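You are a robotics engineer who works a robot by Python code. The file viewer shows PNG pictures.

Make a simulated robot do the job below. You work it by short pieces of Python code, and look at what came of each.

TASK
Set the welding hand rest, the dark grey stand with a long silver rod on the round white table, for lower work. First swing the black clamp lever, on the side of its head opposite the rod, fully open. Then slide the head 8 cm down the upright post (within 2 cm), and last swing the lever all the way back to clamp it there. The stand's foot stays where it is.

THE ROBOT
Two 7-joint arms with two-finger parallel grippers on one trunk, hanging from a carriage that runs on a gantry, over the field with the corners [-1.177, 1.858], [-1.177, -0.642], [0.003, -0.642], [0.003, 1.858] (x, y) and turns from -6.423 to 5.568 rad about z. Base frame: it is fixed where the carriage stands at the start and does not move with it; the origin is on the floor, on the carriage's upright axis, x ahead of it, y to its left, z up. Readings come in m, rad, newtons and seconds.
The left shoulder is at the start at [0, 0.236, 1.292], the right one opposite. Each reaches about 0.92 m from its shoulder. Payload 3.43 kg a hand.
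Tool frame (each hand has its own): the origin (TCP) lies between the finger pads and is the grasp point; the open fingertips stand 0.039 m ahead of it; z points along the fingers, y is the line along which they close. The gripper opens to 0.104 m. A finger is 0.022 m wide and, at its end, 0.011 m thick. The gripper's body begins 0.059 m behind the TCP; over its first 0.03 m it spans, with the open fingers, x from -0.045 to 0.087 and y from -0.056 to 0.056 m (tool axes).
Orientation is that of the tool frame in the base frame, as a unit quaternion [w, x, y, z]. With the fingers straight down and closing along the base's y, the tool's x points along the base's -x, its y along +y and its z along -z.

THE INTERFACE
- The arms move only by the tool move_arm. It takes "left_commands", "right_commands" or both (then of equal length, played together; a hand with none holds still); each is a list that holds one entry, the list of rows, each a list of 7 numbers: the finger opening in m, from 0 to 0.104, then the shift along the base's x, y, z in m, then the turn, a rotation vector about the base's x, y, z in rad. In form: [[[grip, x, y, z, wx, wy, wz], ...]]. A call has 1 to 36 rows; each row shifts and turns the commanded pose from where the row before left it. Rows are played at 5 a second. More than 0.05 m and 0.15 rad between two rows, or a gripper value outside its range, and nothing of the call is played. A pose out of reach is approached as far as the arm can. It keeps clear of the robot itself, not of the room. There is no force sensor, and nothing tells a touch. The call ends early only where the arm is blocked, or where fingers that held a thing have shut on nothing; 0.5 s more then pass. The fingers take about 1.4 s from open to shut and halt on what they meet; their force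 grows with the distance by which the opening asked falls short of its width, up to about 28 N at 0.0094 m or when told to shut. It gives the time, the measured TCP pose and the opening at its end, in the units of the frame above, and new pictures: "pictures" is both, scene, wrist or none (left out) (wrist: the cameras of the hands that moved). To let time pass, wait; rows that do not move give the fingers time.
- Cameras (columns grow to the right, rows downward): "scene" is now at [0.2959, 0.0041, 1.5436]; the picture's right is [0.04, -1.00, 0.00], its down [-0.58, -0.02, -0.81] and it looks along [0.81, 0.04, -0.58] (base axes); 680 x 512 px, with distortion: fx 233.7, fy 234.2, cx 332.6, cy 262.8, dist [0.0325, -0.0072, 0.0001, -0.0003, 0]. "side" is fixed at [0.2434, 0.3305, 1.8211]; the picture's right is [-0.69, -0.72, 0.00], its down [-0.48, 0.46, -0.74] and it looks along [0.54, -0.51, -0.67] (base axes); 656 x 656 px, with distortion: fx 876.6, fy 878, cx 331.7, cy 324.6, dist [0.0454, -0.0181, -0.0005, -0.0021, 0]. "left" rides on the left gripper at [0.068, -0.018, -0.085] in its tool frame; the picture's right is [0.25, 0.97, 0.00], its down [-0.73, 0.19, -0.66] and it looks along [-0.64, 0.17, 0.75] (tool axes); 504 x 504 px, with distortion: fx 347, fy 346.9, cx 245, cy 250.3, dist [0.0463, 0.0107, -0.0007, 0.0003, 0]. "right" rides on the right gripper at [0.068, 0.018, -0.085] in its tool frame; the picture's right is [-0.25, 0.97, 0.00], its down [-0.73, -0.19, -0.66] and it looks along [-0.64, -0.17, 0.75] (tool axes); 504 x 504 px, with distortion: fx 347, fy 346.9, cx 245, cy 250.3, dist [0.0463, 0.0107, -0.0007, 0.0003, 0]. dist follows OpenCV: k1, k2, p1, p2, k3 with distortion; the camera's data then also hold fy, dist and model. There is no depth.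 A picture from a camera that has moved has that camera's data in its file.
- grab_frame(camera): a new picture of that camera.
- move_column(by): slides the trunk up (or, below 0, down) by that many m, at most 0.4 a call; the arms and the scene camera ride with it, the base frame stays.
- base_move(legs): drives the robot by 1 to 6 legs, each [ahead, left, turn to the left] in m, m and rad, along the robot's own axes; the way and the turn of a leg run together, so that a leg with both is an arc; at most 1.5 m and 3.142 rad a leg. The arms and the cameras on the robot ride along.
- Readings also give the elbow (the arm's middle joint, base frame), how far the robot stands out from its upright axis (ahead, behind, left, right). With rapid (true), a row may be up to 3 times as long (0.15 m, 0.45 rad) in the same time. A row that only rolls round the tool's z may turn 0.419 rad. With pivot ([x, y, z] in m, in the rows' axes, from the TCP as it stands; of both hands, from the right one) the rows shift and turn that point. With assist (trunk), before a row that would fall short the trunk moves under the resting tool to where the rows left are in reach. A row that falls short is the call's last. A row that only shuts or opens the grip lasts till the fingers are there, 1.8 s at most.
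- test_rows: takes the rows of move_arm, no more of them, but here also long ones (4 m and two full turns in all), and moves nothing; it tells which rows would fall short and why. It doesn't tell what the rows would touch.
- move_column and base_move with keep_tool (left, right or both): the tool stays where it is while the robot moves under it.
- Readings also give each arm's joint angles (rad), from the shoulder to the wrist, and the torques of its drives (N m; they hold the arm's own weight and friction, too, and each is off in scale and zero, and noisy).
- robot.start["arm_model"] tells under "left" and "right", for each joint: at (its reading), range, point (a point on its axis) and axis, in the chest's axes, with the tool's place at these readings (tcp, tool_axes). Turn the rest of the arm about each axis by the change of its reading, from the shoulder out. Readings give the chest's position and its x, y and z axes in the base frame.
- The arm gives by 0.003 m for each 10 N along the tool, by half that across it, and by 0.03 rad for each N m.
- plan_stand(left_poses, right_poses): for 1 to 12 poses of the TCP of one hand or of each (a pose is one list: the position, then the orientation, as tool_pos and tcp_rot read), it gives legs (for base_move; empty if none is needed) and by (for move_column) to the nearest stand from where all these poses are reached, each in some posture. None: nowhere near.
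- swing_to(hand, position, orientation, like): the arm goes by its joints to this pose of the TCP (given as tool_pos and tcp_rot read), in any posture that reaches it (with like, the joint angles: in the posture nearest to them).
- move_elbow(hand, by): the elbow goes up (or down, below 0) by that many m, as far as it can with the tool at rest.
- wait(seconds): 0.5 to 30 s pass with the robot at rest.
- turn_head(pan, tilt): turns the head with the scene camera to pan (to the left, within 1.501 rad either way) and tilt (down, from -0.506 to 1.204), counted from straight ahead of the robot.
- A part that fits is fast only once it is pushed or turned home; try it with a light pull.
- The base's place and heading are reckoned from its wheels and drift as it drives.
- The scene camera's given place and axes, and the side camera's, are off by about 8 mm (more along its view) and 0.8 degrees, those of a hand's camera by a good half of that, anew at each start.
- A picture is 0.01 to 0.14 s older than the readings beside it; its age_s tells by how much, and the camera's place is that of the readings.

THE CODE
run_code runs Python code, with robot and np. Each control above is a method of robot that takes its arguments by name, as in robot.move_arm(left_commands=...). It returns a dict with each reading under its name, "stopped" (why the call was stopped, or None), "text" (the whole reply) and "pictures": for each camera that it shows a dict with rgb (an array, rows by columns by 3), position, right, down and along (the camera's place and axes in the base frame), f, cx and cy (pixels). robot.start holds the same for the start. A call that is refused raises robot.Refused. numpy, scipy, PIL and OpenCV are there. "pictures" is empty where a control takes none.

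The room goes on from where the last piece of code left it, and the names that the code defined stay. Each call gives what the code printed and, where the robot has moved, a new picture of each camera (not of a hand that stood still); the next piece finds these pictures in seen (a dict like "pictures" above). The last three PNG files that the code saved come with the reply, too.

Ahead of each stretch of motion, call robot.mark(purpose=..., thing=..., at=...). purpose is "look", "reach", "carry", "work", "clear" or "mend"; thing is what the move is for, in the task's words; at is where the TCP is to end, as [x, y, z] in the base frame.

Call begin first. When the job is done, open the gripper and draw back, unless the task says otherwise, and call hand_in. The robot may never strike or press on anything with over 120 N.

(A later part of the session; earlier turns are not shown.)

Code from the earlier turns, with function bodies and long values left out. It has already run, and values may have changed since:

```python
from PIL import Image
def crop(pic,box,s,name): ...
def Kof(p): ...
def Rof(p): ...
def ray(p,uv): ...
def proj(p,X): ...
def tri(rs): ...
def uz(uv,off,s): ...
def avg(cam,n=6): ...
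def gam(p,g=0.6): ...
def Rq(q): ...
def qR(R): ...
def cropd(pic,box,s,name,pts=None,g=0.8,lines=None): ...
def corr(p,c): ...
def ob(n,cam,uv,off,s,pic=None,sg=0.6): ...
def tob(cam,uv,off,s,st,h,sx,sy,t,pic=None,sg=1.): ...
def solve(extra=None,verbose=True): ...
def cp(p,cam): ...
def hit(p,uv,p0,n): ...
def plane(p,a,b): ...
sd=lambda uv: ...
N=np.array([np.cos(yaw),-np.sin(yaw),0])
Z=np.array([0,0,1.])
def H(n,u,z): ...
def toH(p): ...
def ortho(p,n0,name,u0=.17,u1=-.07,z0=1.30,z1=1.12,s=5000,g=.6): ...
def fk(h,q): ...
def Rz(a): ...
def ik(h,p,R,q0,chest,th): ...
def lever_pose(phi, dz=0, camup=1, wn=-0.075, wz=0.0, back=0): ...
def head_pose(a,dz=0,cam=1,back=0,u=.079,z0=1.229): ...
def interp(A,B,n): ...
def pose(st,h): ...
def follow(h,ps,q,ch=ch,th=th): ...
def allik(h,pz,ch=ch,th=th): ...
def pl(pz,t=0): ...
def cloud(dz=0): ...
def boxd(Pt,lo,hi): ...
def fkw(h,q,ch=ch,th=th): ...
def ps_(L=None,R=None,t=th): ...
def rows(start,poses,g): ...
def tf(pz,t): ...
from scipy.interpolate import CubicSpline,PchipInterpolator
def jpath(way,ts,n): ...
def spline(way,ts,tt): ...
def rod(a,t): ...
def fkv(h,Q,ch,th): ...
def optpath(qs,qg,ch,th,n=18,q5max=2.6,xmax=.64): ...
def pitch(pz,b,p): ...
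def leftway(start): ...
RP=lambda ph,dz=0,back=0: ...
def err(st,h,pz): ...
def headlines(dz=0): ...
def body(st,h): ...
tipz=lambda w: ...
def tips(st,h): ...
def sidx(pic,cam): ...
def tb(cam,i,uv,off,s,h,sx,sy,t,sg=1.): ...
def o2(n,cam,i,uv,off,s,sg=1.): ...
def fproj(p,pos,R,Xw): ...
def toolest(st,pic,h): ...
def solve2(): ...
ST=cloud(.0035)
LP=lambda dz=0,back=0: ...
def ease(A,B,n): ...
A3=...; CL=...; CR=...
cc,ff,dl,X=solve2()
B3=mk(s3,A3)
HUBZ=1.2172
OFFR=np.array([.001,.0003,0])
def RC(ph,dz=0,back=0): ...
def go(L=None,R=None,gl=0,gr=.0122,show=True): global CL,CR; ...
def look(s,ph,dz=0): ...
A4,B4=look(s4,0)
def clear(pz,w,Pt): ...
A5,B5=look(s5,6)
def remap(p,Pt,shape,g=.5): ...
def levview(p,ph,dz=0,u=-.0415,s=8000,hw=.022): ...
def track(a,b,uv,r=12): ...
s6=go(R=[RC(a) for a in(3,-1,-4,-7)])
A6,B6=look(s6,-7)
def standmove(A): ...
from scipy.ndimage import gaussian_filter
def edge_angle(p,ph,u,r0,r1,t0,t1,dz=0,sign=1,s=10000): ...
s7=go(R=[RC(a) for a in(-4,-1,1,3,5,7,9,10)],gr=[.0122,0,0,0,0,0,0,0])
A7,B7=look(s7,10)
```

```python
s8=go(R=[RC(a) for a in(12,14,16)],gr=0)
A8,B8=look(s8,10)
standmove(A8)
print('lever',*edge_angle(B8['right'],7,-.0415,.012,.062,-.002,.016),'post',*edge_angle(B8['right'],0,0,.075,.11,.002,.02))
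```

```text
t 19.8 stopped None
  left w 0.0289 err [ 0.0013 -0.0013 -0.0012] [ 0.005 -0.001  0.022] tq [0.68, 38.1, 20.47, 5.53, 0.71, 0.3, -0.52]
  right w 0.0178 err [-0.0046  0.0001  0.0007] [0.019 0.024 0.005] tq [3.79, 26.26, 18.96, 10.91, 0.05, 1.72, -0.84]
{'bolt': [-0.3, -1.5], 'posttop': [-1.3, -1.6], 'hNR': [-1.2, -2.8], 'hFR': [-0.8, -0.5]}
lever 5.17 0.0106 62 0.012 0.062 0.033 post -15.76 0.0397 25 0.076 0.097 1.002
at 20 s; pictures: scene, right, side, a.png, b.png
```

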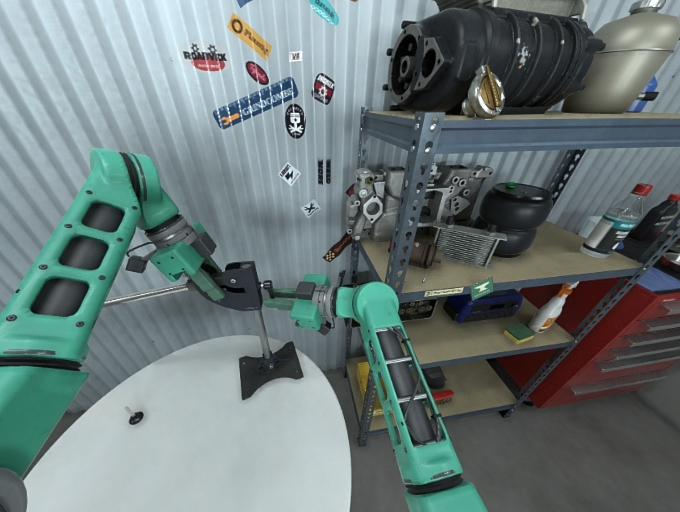

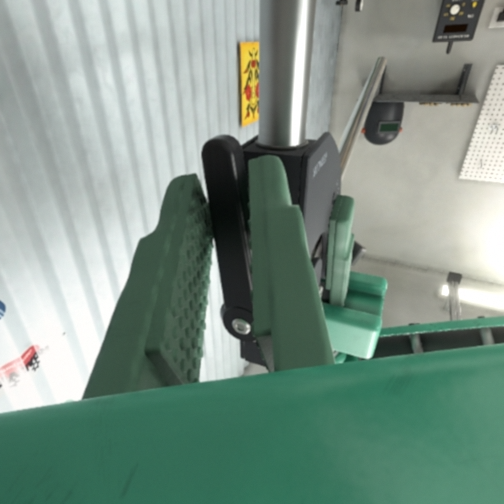

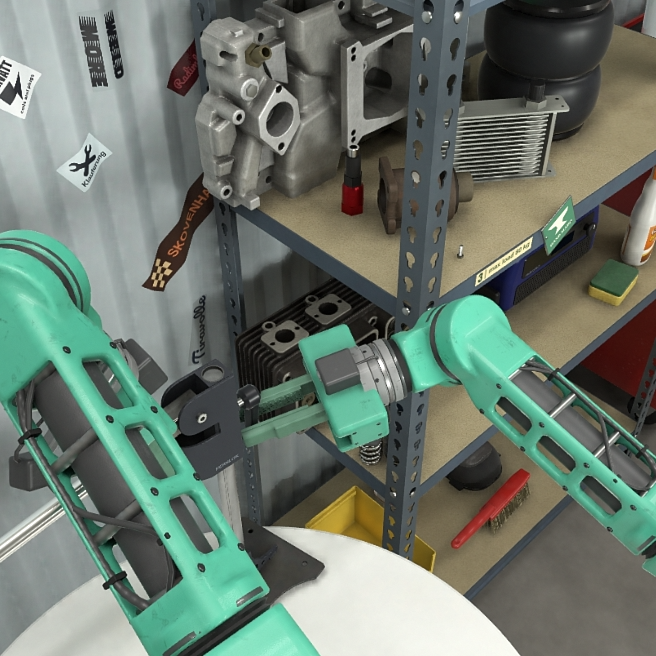

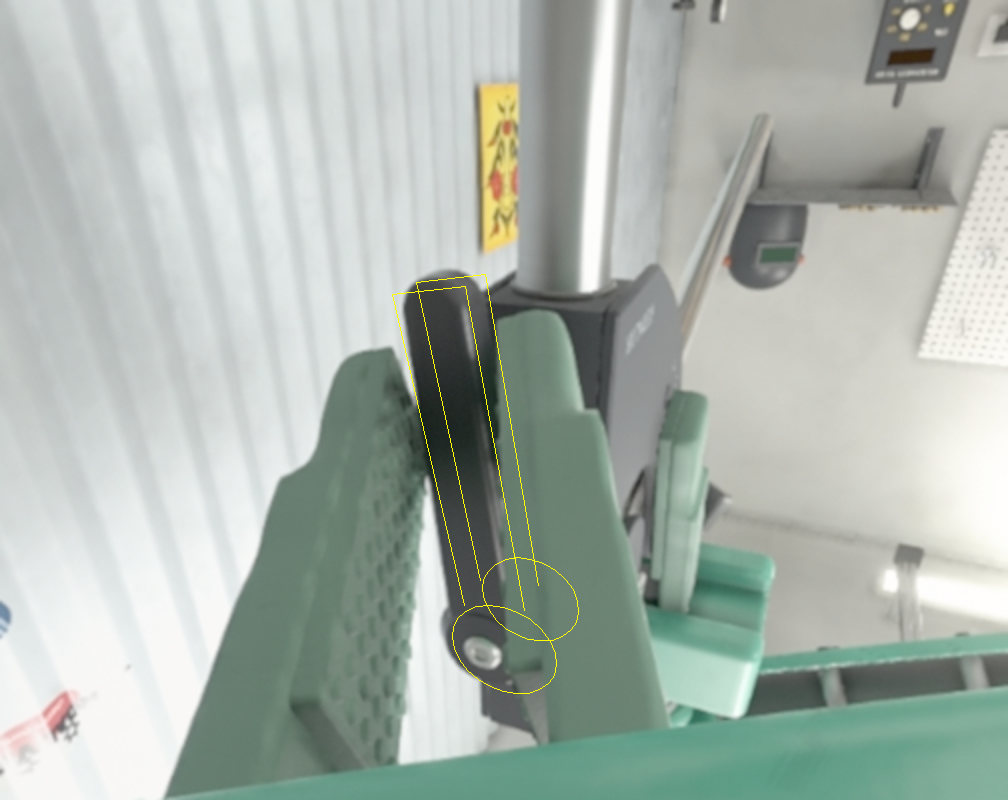

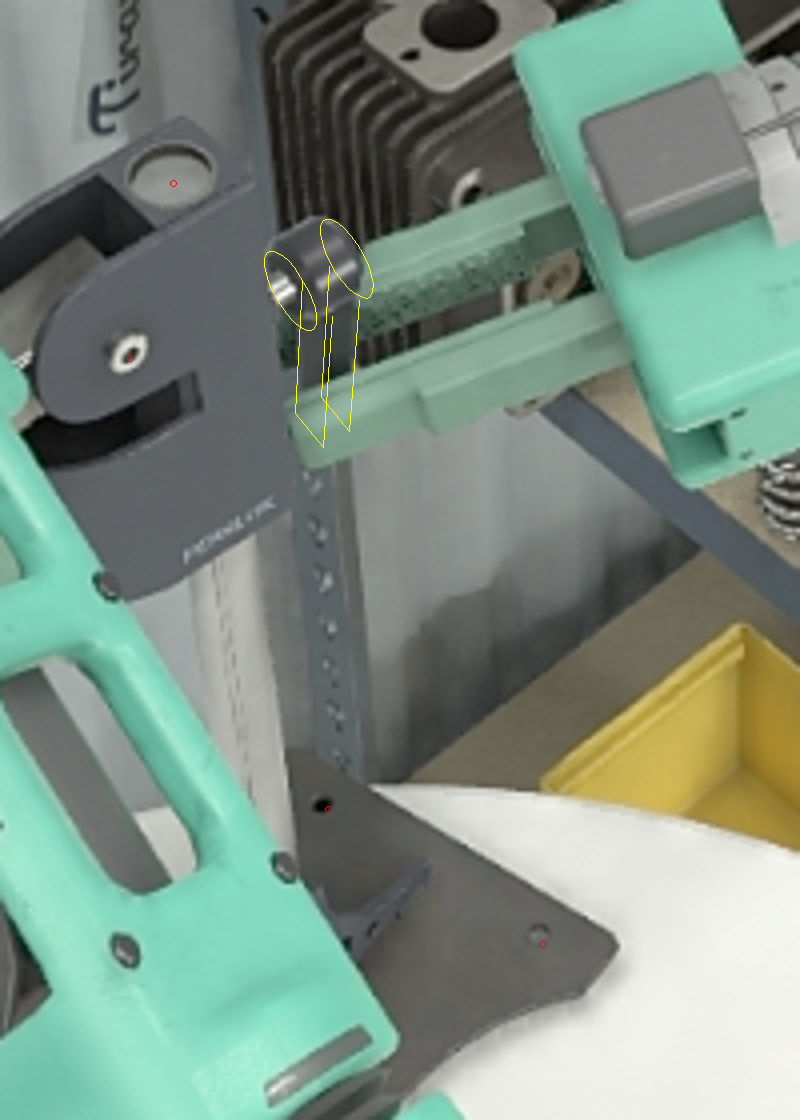

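```python
s9=go(R=[RC(a) for a in(18.5,22,26,30,34,38,42,45)],gr=0)
A9,B9=look(s9,38)
standmove(A9)
def levang(B,ph,dz=0):
    return [edge_angle(B['right'],ph,-.0415,.012,r1,-.001,.016,dz) for r1 in(.033,.062)]
for l in levang(B9,38): print(*l)
Image.fromarray(np.hstack([levview(B3['right'],0),levview(B9['right'],36),levview(B9['right'],44)])).save('c.png')
```

```text
t 21.8 stopped None
  left w 0.0289 err [ 0.0007 -0.0018 -0.0011] [ 0.001 -0.003  0.001] tq [2.72, 37.88, 20.15, 5.58, -0.13, 0.1, -0.08]
  right w 0.0147 err [-0.001  -0.001   0.0008] [0.001 0.001 0.   ] tq [2.77, 27.63, 20.85, 12.83, 1.57, 1.5, -0.18]
{'bolt': [0.6, -0.6], 'posttop': [0.7, -0.8], 'hNR': [0.9, -1.1], 'hFR': [1.6, -1.2]}
21.27 0.0206 14 0.023 0.033 0.141
38.02 0.0127 36 0.02 0.062 0.793
at 22 s; pictures: scene, right, side, a.png, b.png, c.png
```

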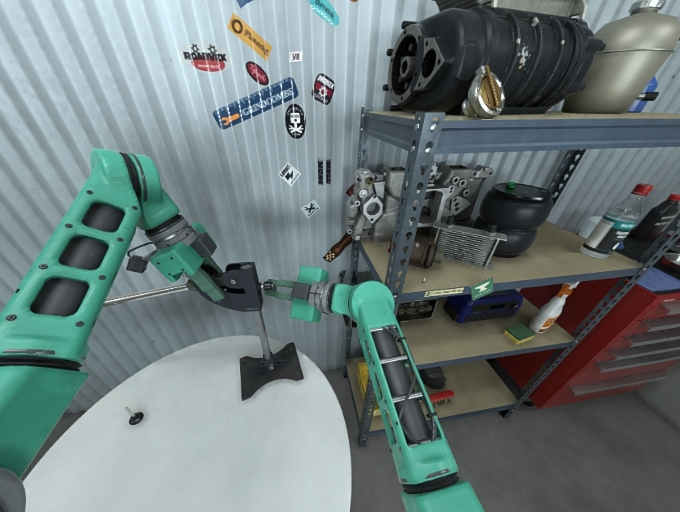

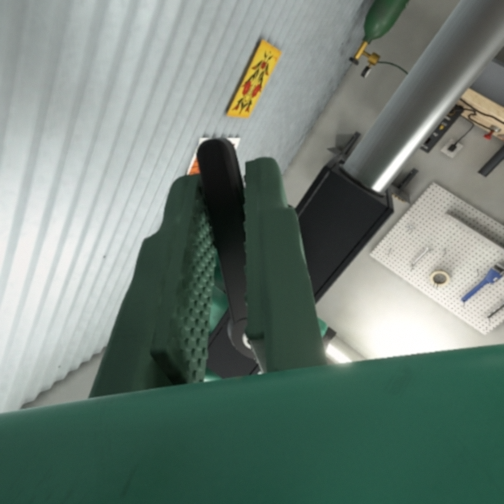

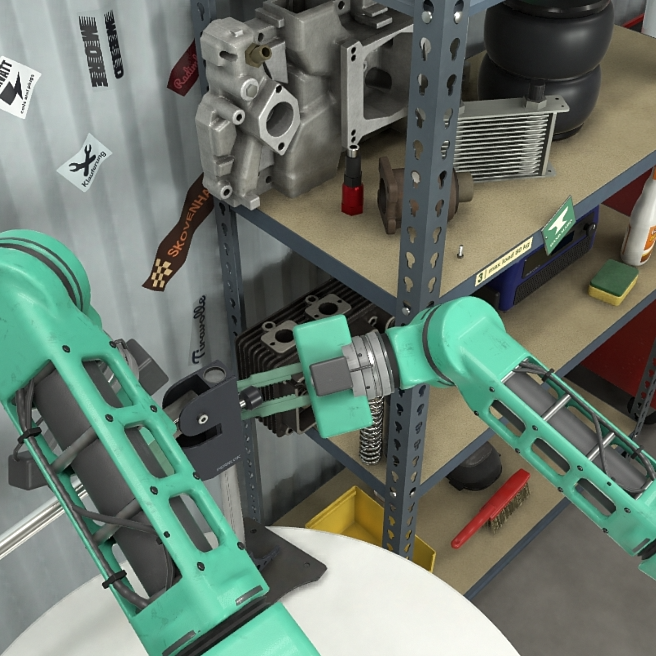

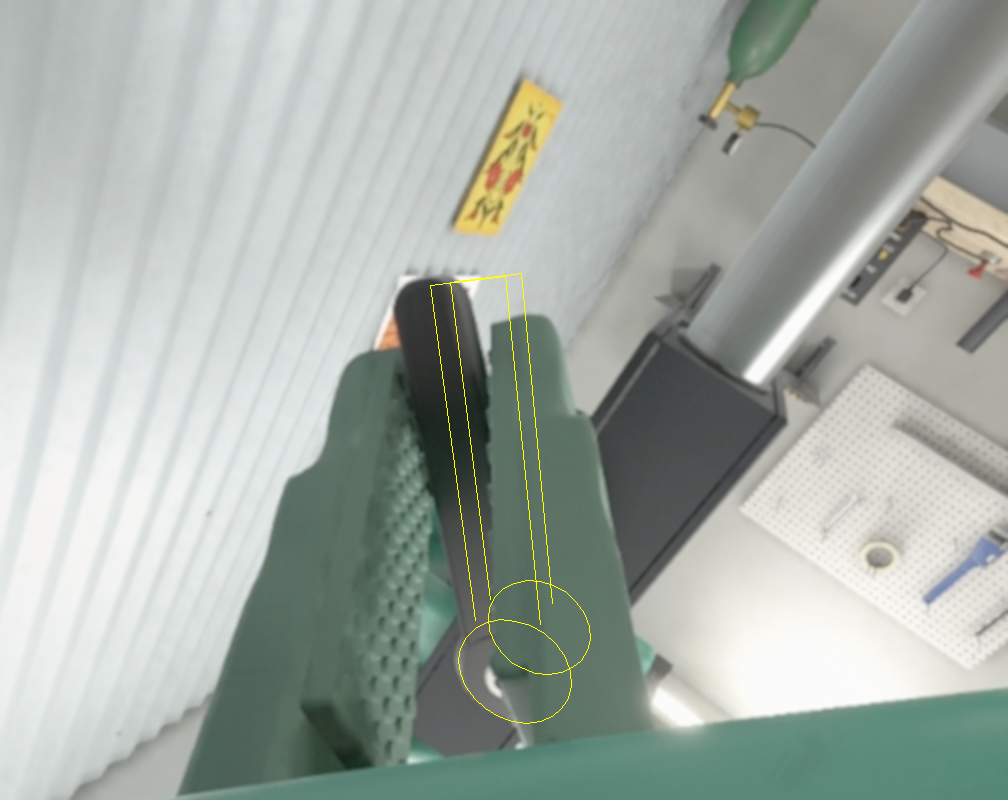

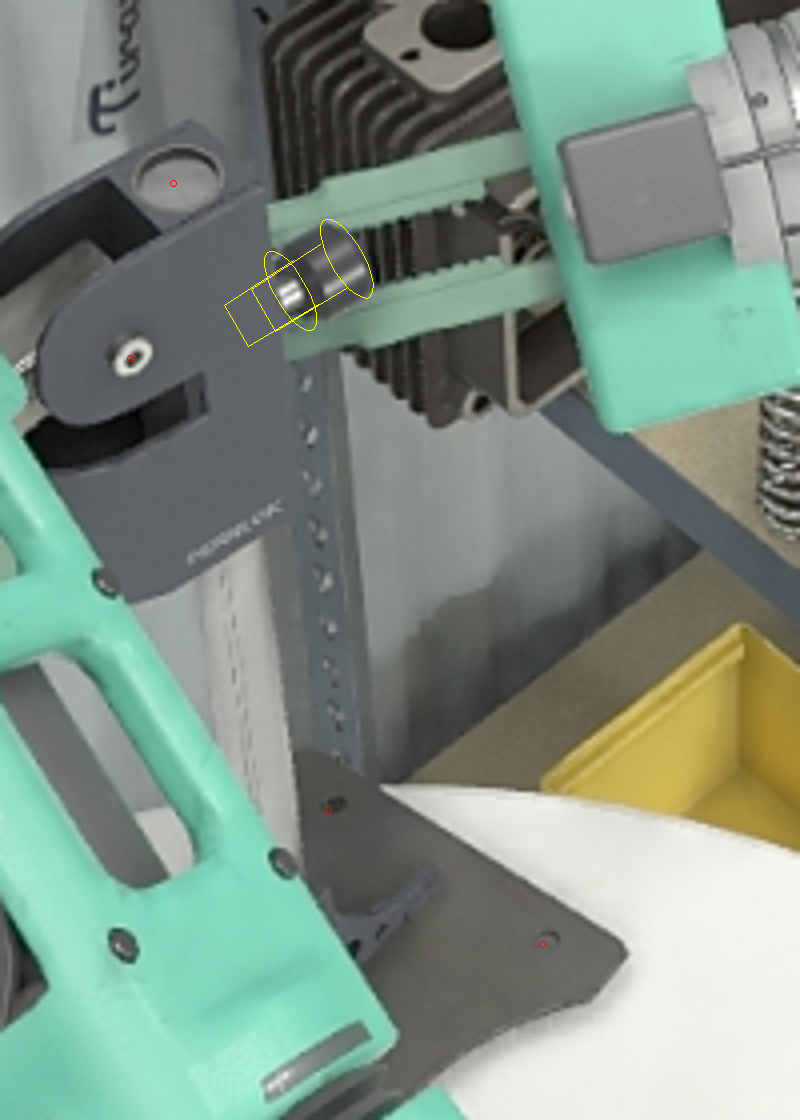

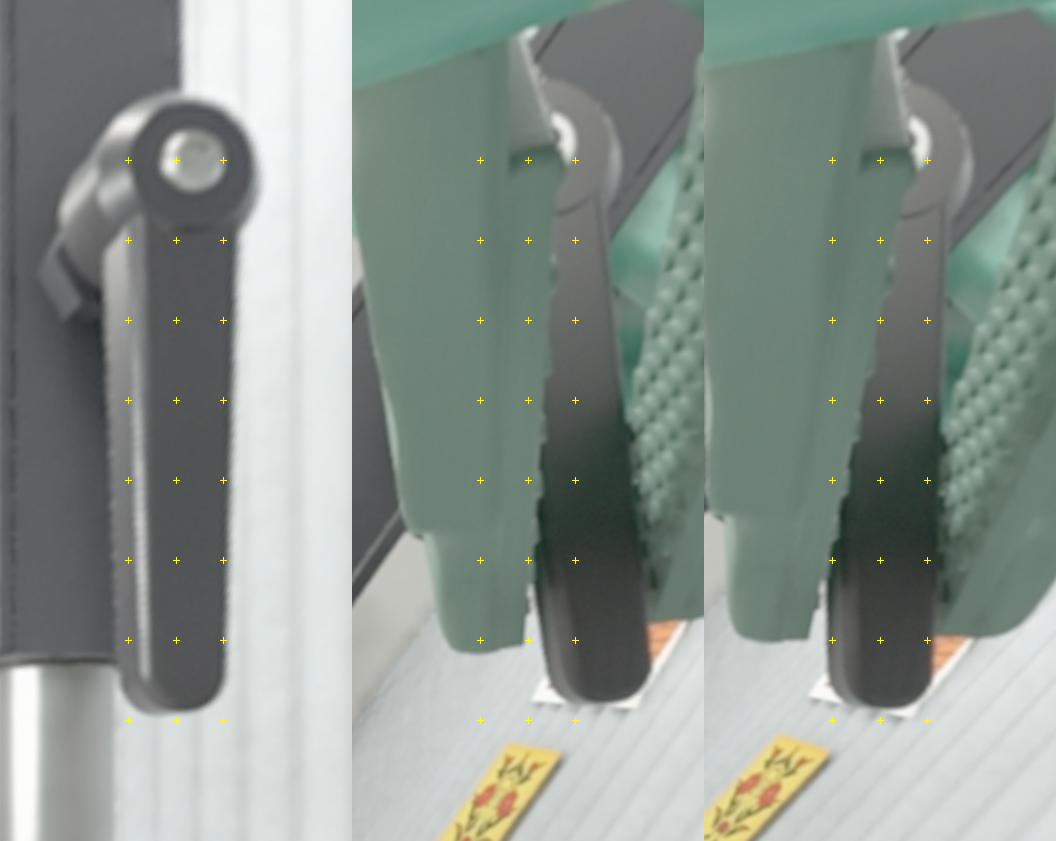

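```python
ph=45
for tgt in(64,80,95):
    s10=go(R=[RC(a) for a in np.linspace(ph,tgt,5)[1:]],gr=0);ph=tgt
    if s10['stopped'] or s10['right_joint torques'][6]<-.5: break
print(ph)
A10,B10=look(s10,ph)
standmove(A10)
Image.fromarray(np.hstack([levview(B10['right'],ph-a) for a in(10,5,0)])).save('c.png')
print(s10['right_joint angles'])
```

```text
t 22.9 stopped None
  left w 0.0289 err [ 0.0007 -0.0017 -0.0012] [ 0.001 -0.001 -0.002] tq [2.41, 38.28, 20.14, 5.0, 0.17, 0.24, 0.07]
  right w 0.0144 err [-0.0011 -0.001   0.0016] [-0.008 -0.003  0.003] tq [1.23, 27.68, 20.66, 12.01, 1.93, 1.13, -0.02]
t 24.0 stopped None
  left w 0.0289 err [ 0.0008 -0.0013 -0.0014] [ 0.001 -0.001 -0.002] tq [1.18, 38.65, 20.28, 5.64, 0.4, 0.37, 0.09]
  right w 0.0136 err [-0.0008 -0.0009  0.0008] [-0.001 -0.001  0.002] tq [0.0, 27.83, 19.54, 12.28, 1.99, 1.03, 0.06]
t 25.2 stopped None
  left w 0.0289 err [ 0.0006 -0.0012 -0.0015] [ 0.001 -0.     0.001] tq [1.47, 38.65, 20.98, 6.0, 0.7, 0.43, 0.04]
  right w 0.0128 err [-0.0014 -0.0011  0.0005] [ 0.001 -0.005 -0.004] tq [0.45, 29.6, 21.18, 12.57, 1.84, 1.02, 0.06]
95
{'bolt': [0.2, 0.0], 'posttop': [0.1, -0.6], 'hNR': [0.8, -0.9], 'hFR': [1.5, -1.0]}
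[-0.279, 1.098, -0.136, 0.887, 1.679, -1.084, -2.613]
at 25 s; pictures: scene, right, side, a.png, b.png, c.png
```

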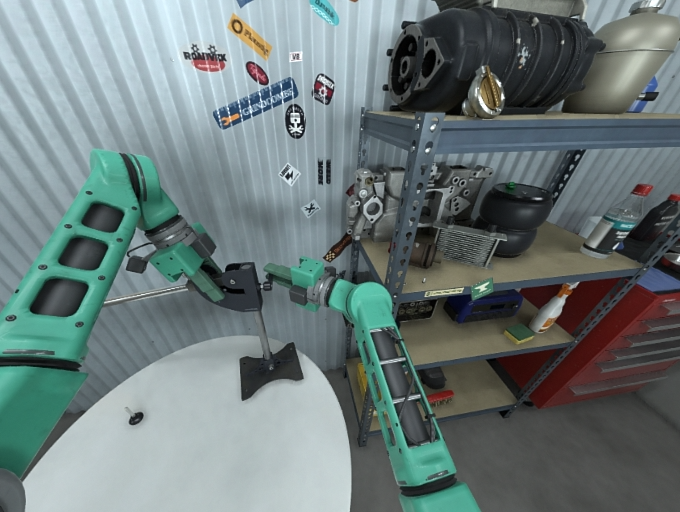

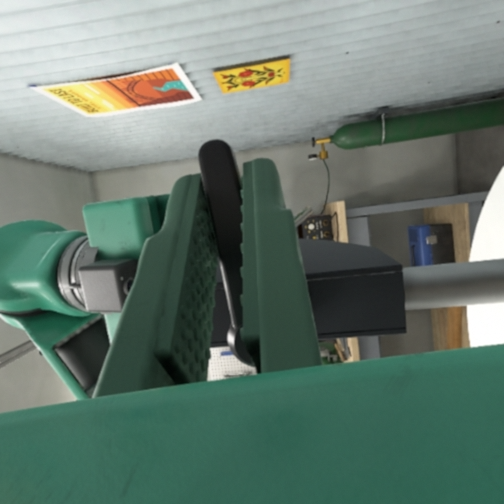

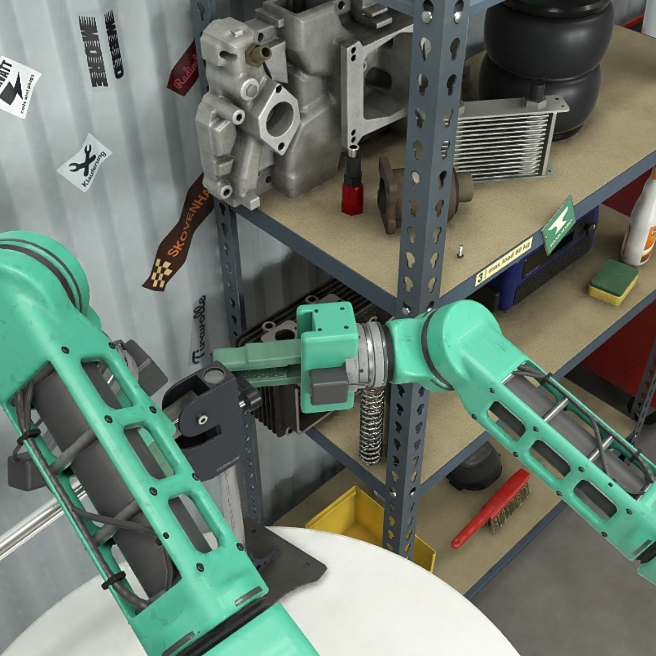

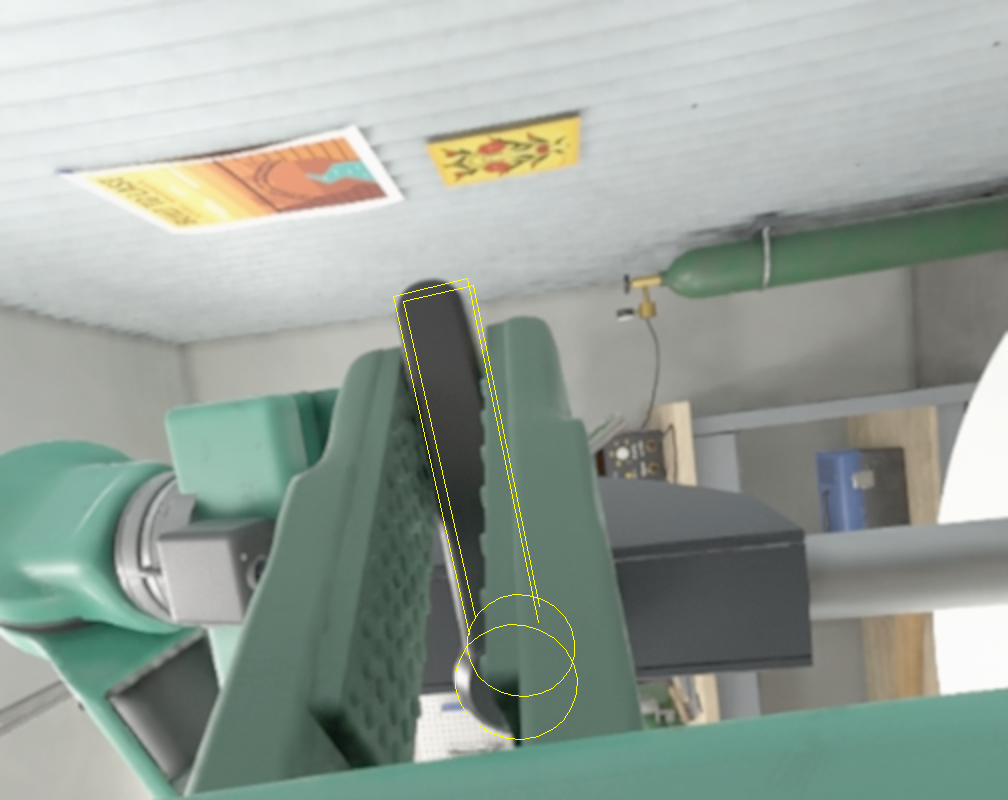

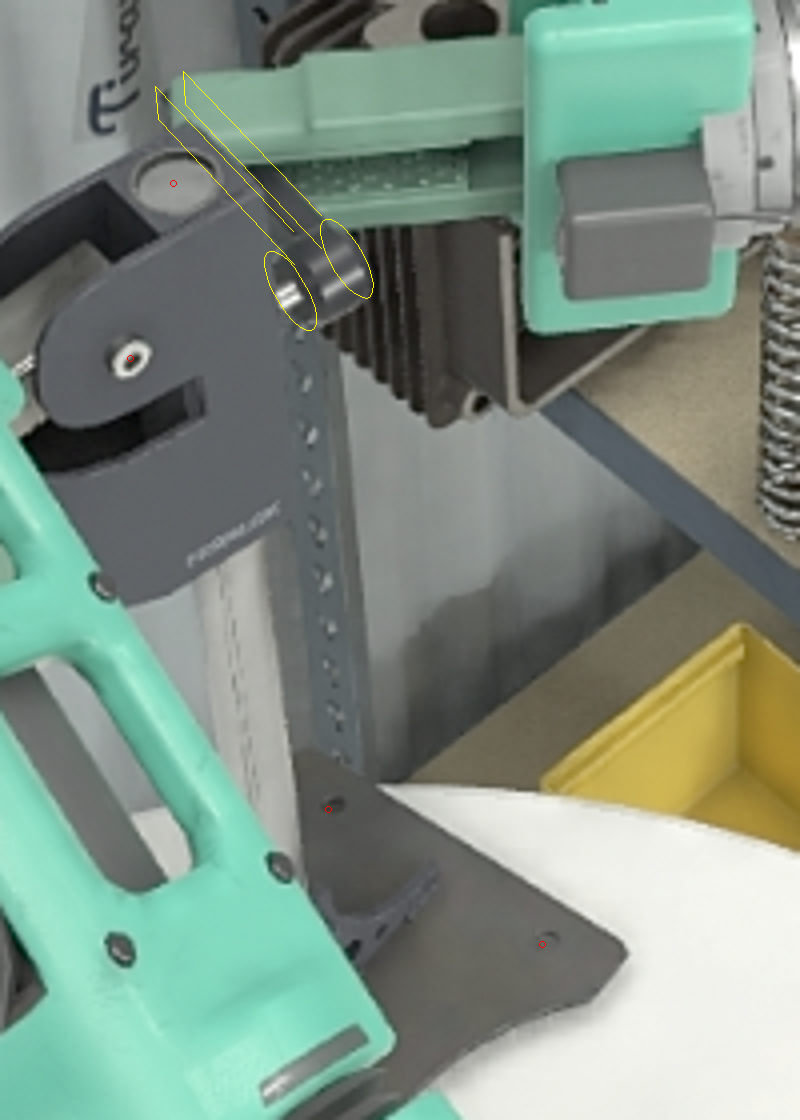

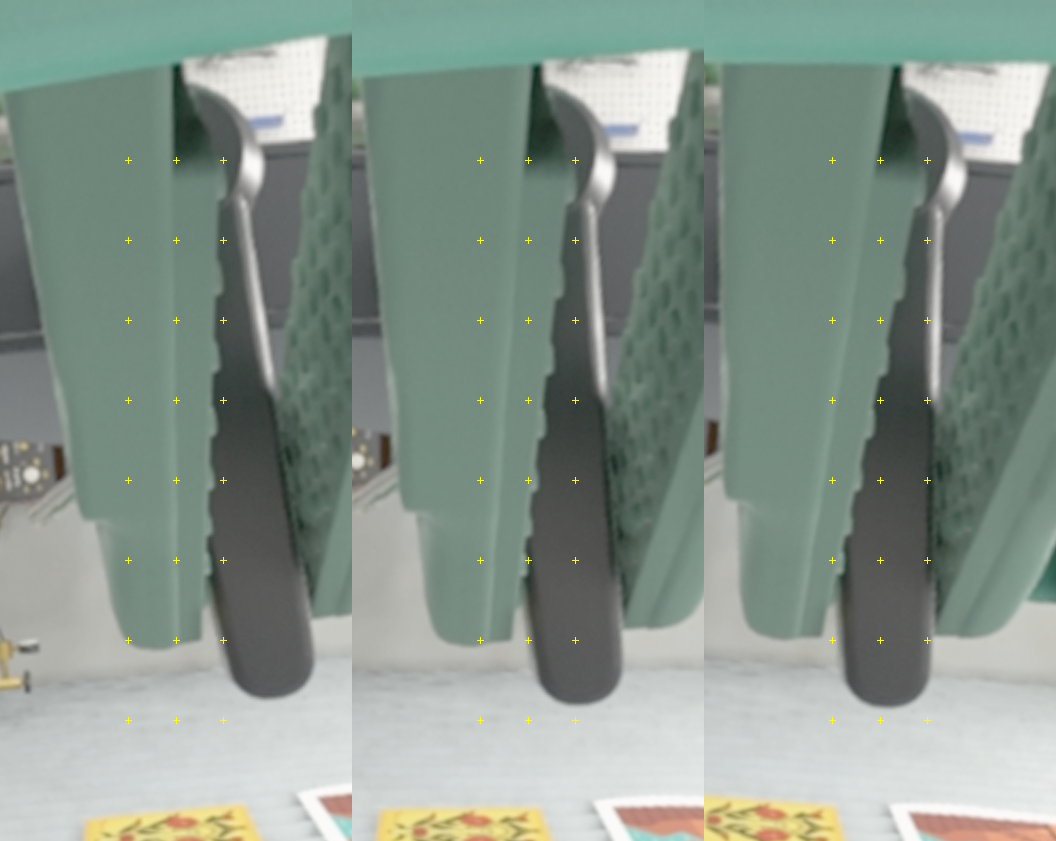

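```python
def LV2(ph,wn,wz,dz=0,back=0):
    p,R=lever_pose(np.radians(ph),dz=dz,camup=-1,wn=wn,wz=wz,back=back);return p+OFFR,R
import re
for wn,wz in((-.07,0),(-.07,.08),(-.07,.16),(-.11,0),(-.11,.08),(-.11,.16),(-.14,.12),(-.07,-.08)):
    phs=np.arange(100,200,5)
    ps=[LV2(a,np.interp(a,[95,120],[-.07,wn]),np.interp(a,[95,120],[0,wz])) for a in phs]
    t=robot.test_rows(right_commands=[rows(CR,ps,0)])['text'];m=re.search(r'rows? (\d+)',t)
    print(wn,wz,phs[int(m.group(1))-1] if m else 'all',t[t.find('('):][:70])
```

```text
-0.07 0 120 (row 5: joint 7 at its end (1 is at the shoulder); short by 0.003 m an
-0.07 0.08 140 (row 9: joint 7 at its end (1 is at the shoulder); short by 0.003 m an
-0.07 0.16 160 (row 13: joint 7 at its end (1 is at the shoulder); short by 0.003 m a
-0.11 0 125 (row 6: joint 7 at its end (1 is at the shoulder); short by 0.002 m an
-0.11 0.08 145 (row 10: joint 7 at its end (1 is at the shoulder); short by 0.002 m a
-0.11 0.16 170 (row 15: joint 7 at its end (1 is at the shoulder); short by 0.002 m a
-0.14 0.12 170 (row 15: joint 7 at its end (1 is at the shoulder); short by 0.004 m a
-0.07 -0.08 110 (row 3: joint 7 at its end (1 is at the shoulder); short by 0.002 m an
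at 25 s; pictures: scene, side
```

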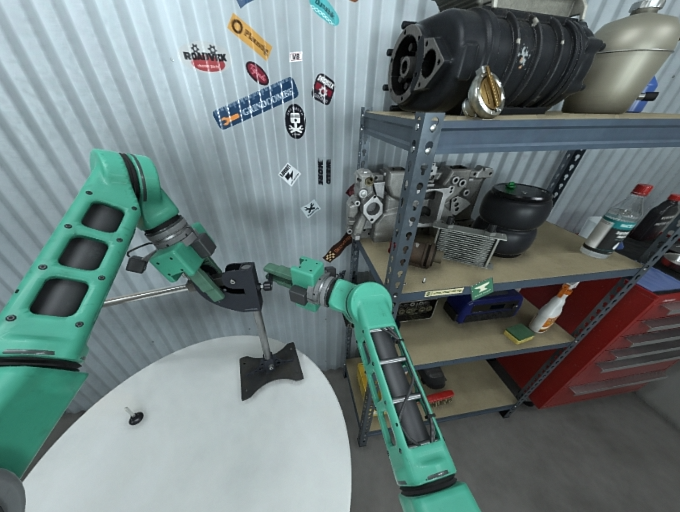

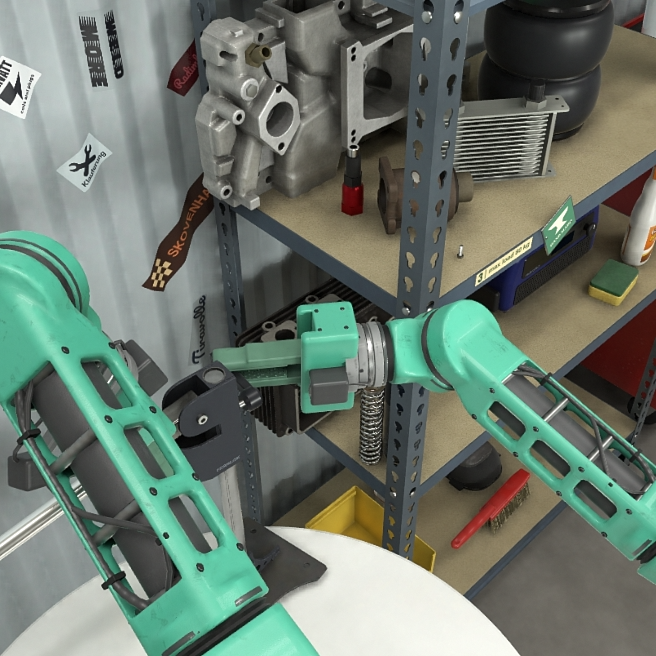

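```python
WZ=PchipInterpolator([-20,90,95,110,125,140,155,170,185],[0,0,0,.018,.058,.112,.165,.195,.21])
def RC(ph,dz=0,back=0):
    b=np.interp(ph,[120,150],[0,.002])
    return LV2(ph,-.07,float(WZ(ph)),dz,back+b)
phs=np.arange(100,190,5)
for a in phs: print(a,clear(RC(a),.0155,ST),RC(a)[1][:,2].round(2))
print(robot.test_rows(right_commands=[rows(CR,[RC(a) for a in phs],0)])['text'])
```

```text
100 [0.0255 0.0628 0.1187] [0.57 0.82 0.02]
105 [0.0229 0.0622 0.1192] [0.57 0.82 0.01]
110 [0.0203 0.0622 0.1198] [ 0.56  0.83 -0.01]
115 [0.0176 0.0625 0.1203] [ 0.56  0.83 -0.04]
120 [0.0147 0.0626 0.1206] [ 0.55  0.83 -0.09]
125 [0.012  0.0632 0.1206] [ 0.54  0.83 -0.14]
130 [0.0092 0.0641 0.1204] [ 0.53  0.82 -0.2 ]
135 [0.0066 0.065  0.1202] [ 0.52  0.81 -0.27]
140 [0.0054 0.0662 0.1204] [ 0.5   0.79 -0.34]
145 [0.0057 0.0675 0.1207] [ 0.49  0.77 -0.42]
150 [0.0052 0.0688 0.1211] [ 0.47  0.73 -0.49]
155 [0.0036 0.0701 0.1216] [ 0.45  0.7  -0.55]
160 [0.0029 0.0717 0.1224] [ 0.43  0.67 -0.6 ]
165 [0.0059 0.0732 0.1232] [ 0.41  0.65 -0.64]
170 [0.0032 0.0748 0.1242] [ 0.39  0.63 -0.67]
175 [0.0038 0.0761 0.125 ] [ 0.38  0.61 -0.7 ]
180 [0.0061 0.0773 0.1257] [ 0.36  0.6  -0.72]
185 [0.0046 0.0782 0.1263] [ 0.34  0.59 -0.73]
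right hand would fall short: row 14, 15, 16, 17, 18 (row 14: joint 7 at its end (1 is at the shoulder); short by 0.002 m and 0.07 rad; another posture of the arm reaches the last pose; with assist the robot looks for a place from which the rows are in reach)
at 25 s; pictures: scene, side
```

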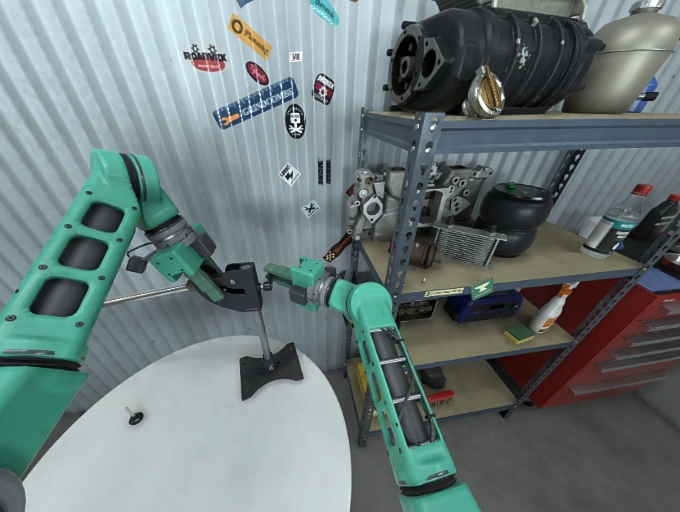

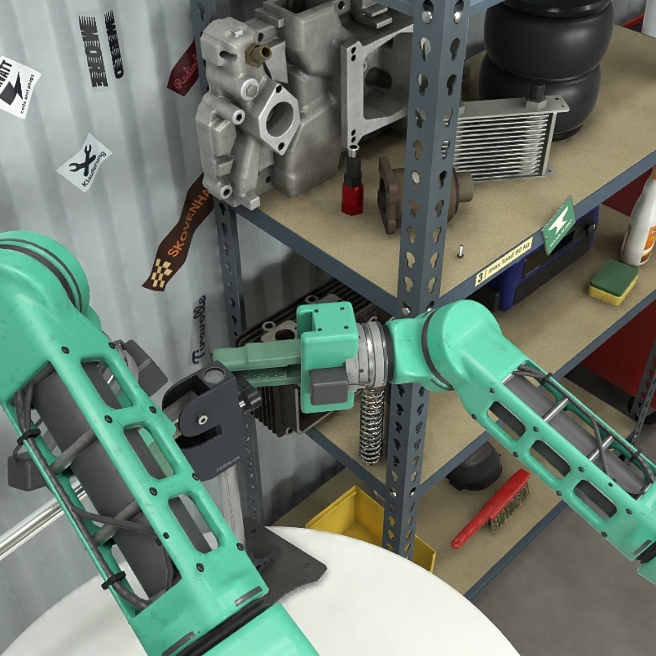

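```python
robot.mark(purpose='work',thing='black clamp lever (swing it fully open)',at=[float(v) for v in RC(125)[0]])
for tgt in(110,125):
    s11=go(R=[RC(a) for a in np.linspace(ph,tgt,5)[1:]],gr=0);ph=tgt
    if s11['stopped'] or s11['right_joint torques'][6]<-.45: break
print(ph)
A11,B11=look(s11,ph)
standmove(A11)
Image.fromarray(np.hstack([levview(B11['right'],ph-a) for a in(10,5,0)])).save('c.png')
print(s11['right_joint angles'])
```

```text
t 26.4 stopped None
  left w 0.0289 err [-0.0014 -0.001  -0.0013] [-0.001  0.    -0.005] tq [1.05, 39.64, 21.5, 6.38, 0.71, 0.38, 0.16]
  right w 0.0143 err [-0.0013 -0.0012 -0.0017] [ 0.004 -0.004 -0.004] tq [1.34, 30.61, 21.85, 13.79, 1.91, 1.2, -0.16]
t 27.6 stopped None
  left w 0.0289 err [-0.003  -0.0008 -0.0002] [-0.01  -0.015 -0.014] tq [-0.5, 37.5, 20.86, 6.22, 0.27, -0.09, 0.47]
  right w 0.0195 err [ 0.0001 -0.0008 -0.0081] [-0.003  0.034 -0.003] tq [-1.18, 36.97, 27.74, 18.88, 3.59, 2.07, -0.81]
125
{'bolt': [0.9, 1.0], 'posttop': [1.2, 0.7], 'hNR': [2.5, -2.9], 'hFR': [17.6, 51.7]}
[-0.276, 1.162, -0.103, 0.876, 1.499, -1.258, -2.955]
at 28 s; pictures: scene, right, side, a.png, b.png, c.png
```

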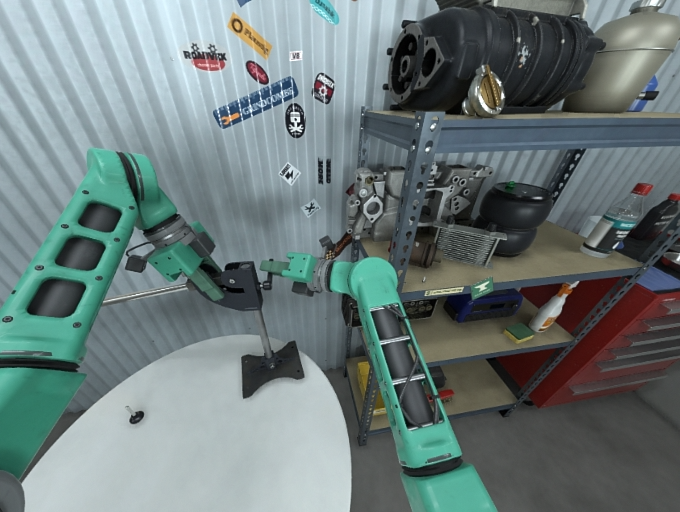

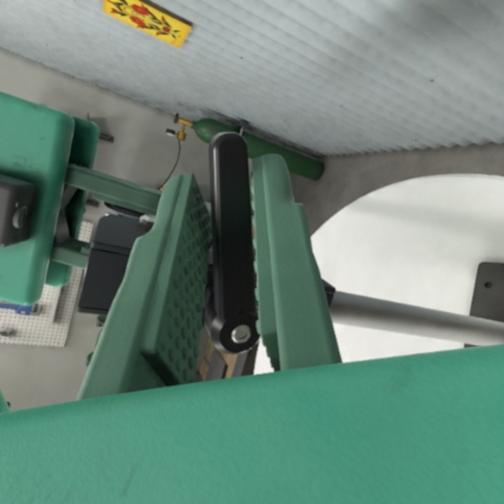

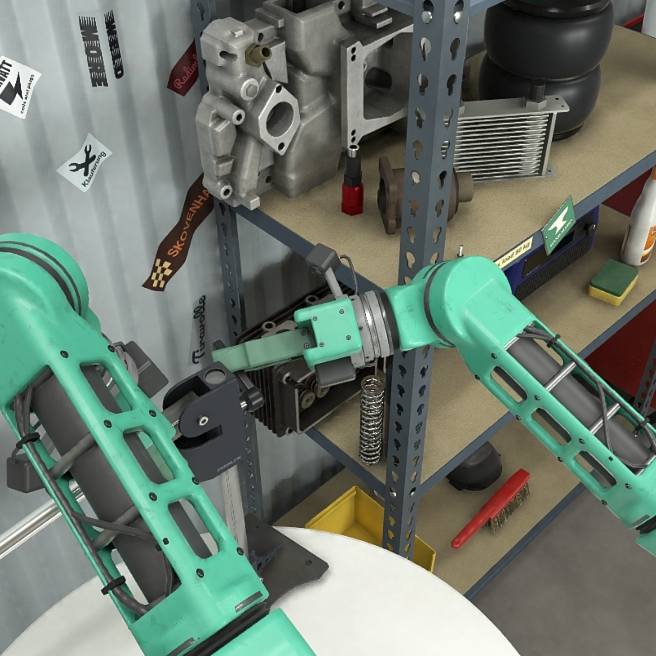

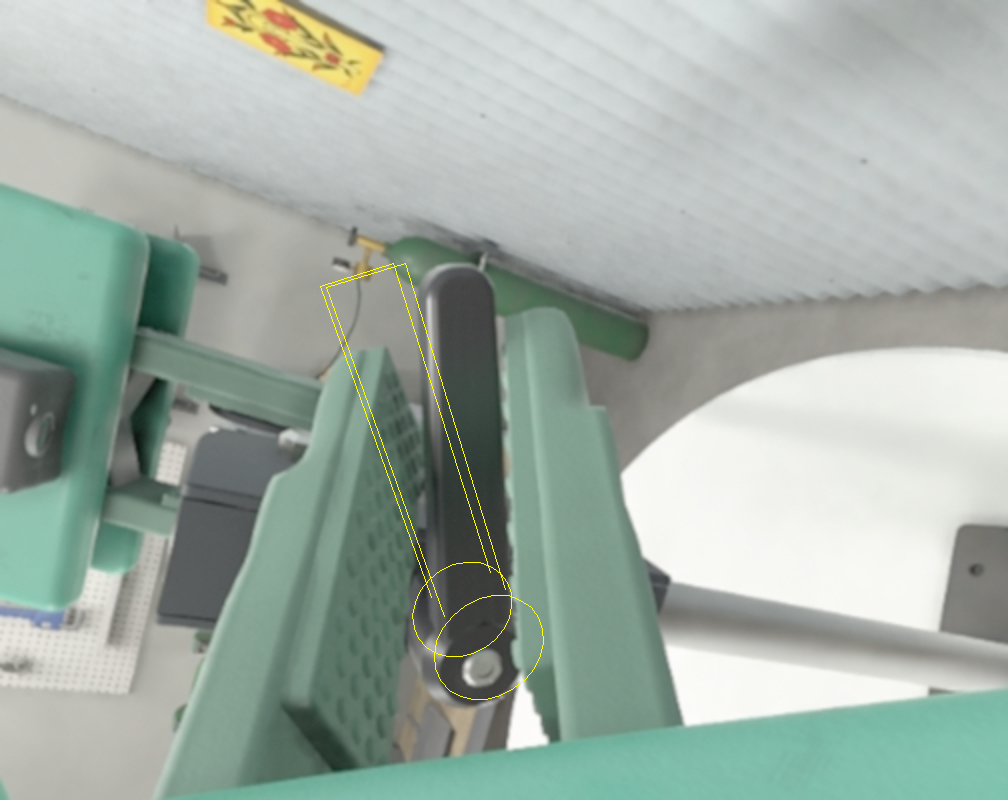

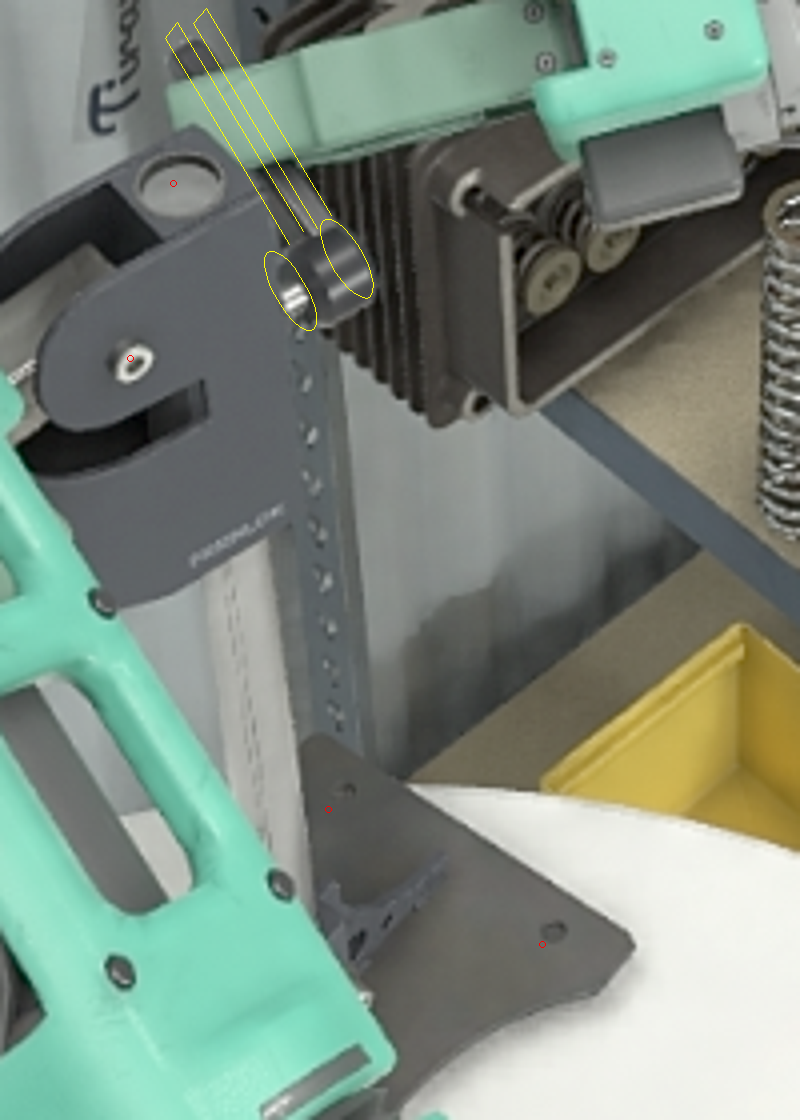

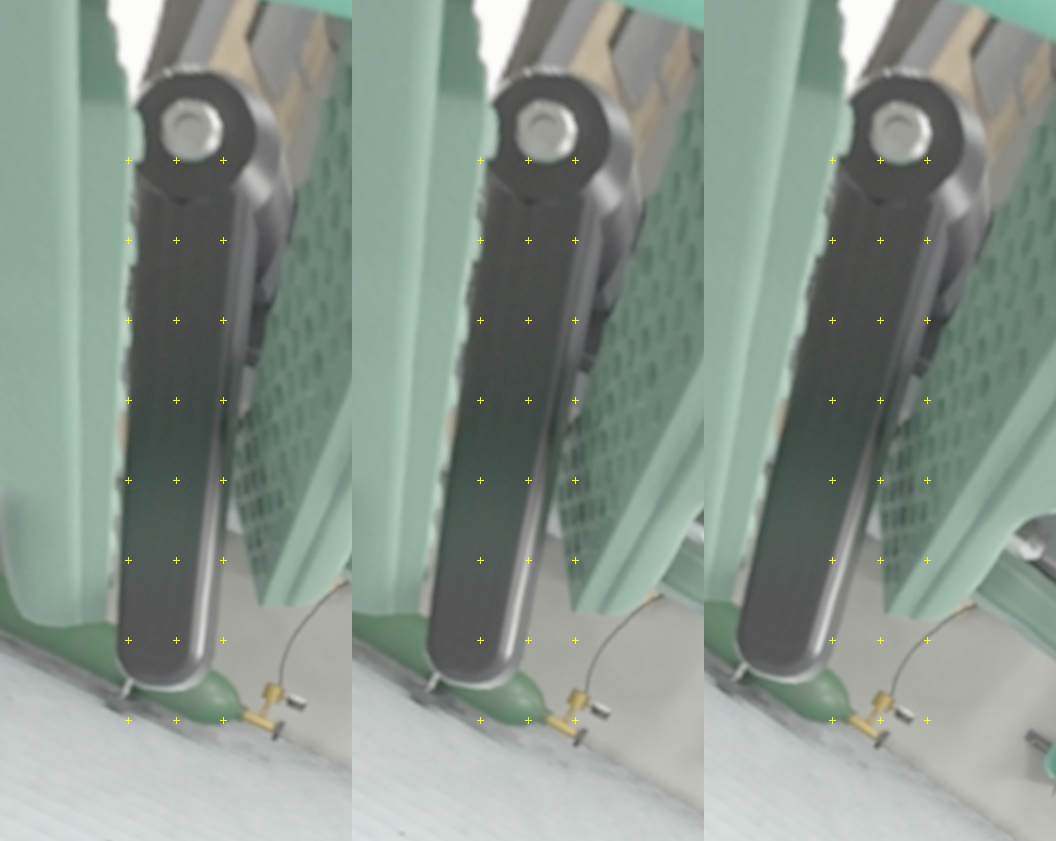

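```python
GL=CL
def LD(dz): return GL[0]+dz*Z,GL[1]
robot.mark(purpose='work',thing='head of the welding hand rest (slide it 8 cm down the post)',at=[float(v) for v in LD(-.08)[0]])
dzs=[0,0,0,0,-.003,-.008,-.014,-.02]
phs=[121,117,114,112,112,112,112,112]
s12=go(L=[LD(d) for d in dzs],R=[RC(a,min(0,d+.001)) for a,d in zip(phs,dzs)],gl=0,gr=0)
A12,B12=look(s12,110,-.02)
standmove(A12)
Image.fromarray(np.hstack([levview(B12['right'],a,-.02) for a in(105,110)])).save('c.png')
```

```text
t 29.6 stopped None
  left w 0.0289 err [ 0.0009 -0.0003  0.0026] [-0.005 -0.007 -0.005] tq [-0.58, 33.29, 17.33, 4.47, -0.04, 0.32, 0.13]
  right w 0.0145 err [ 0.0006 -0.0012  0.0028] [-0.     0.001  0.002] tq [-0.36, 28.52, 20.18, 12.85, 2.15, 0.81, -0.29]
{'bolt': [1.5, 12.6], 'posttop': [13.0, -17.3], 'hNR': [-18.8, -16.9], 'hFR': [6.4, 20.1]}
at 30 s; pictures: scene, right, left, side, a.png, b.png, c.png
```

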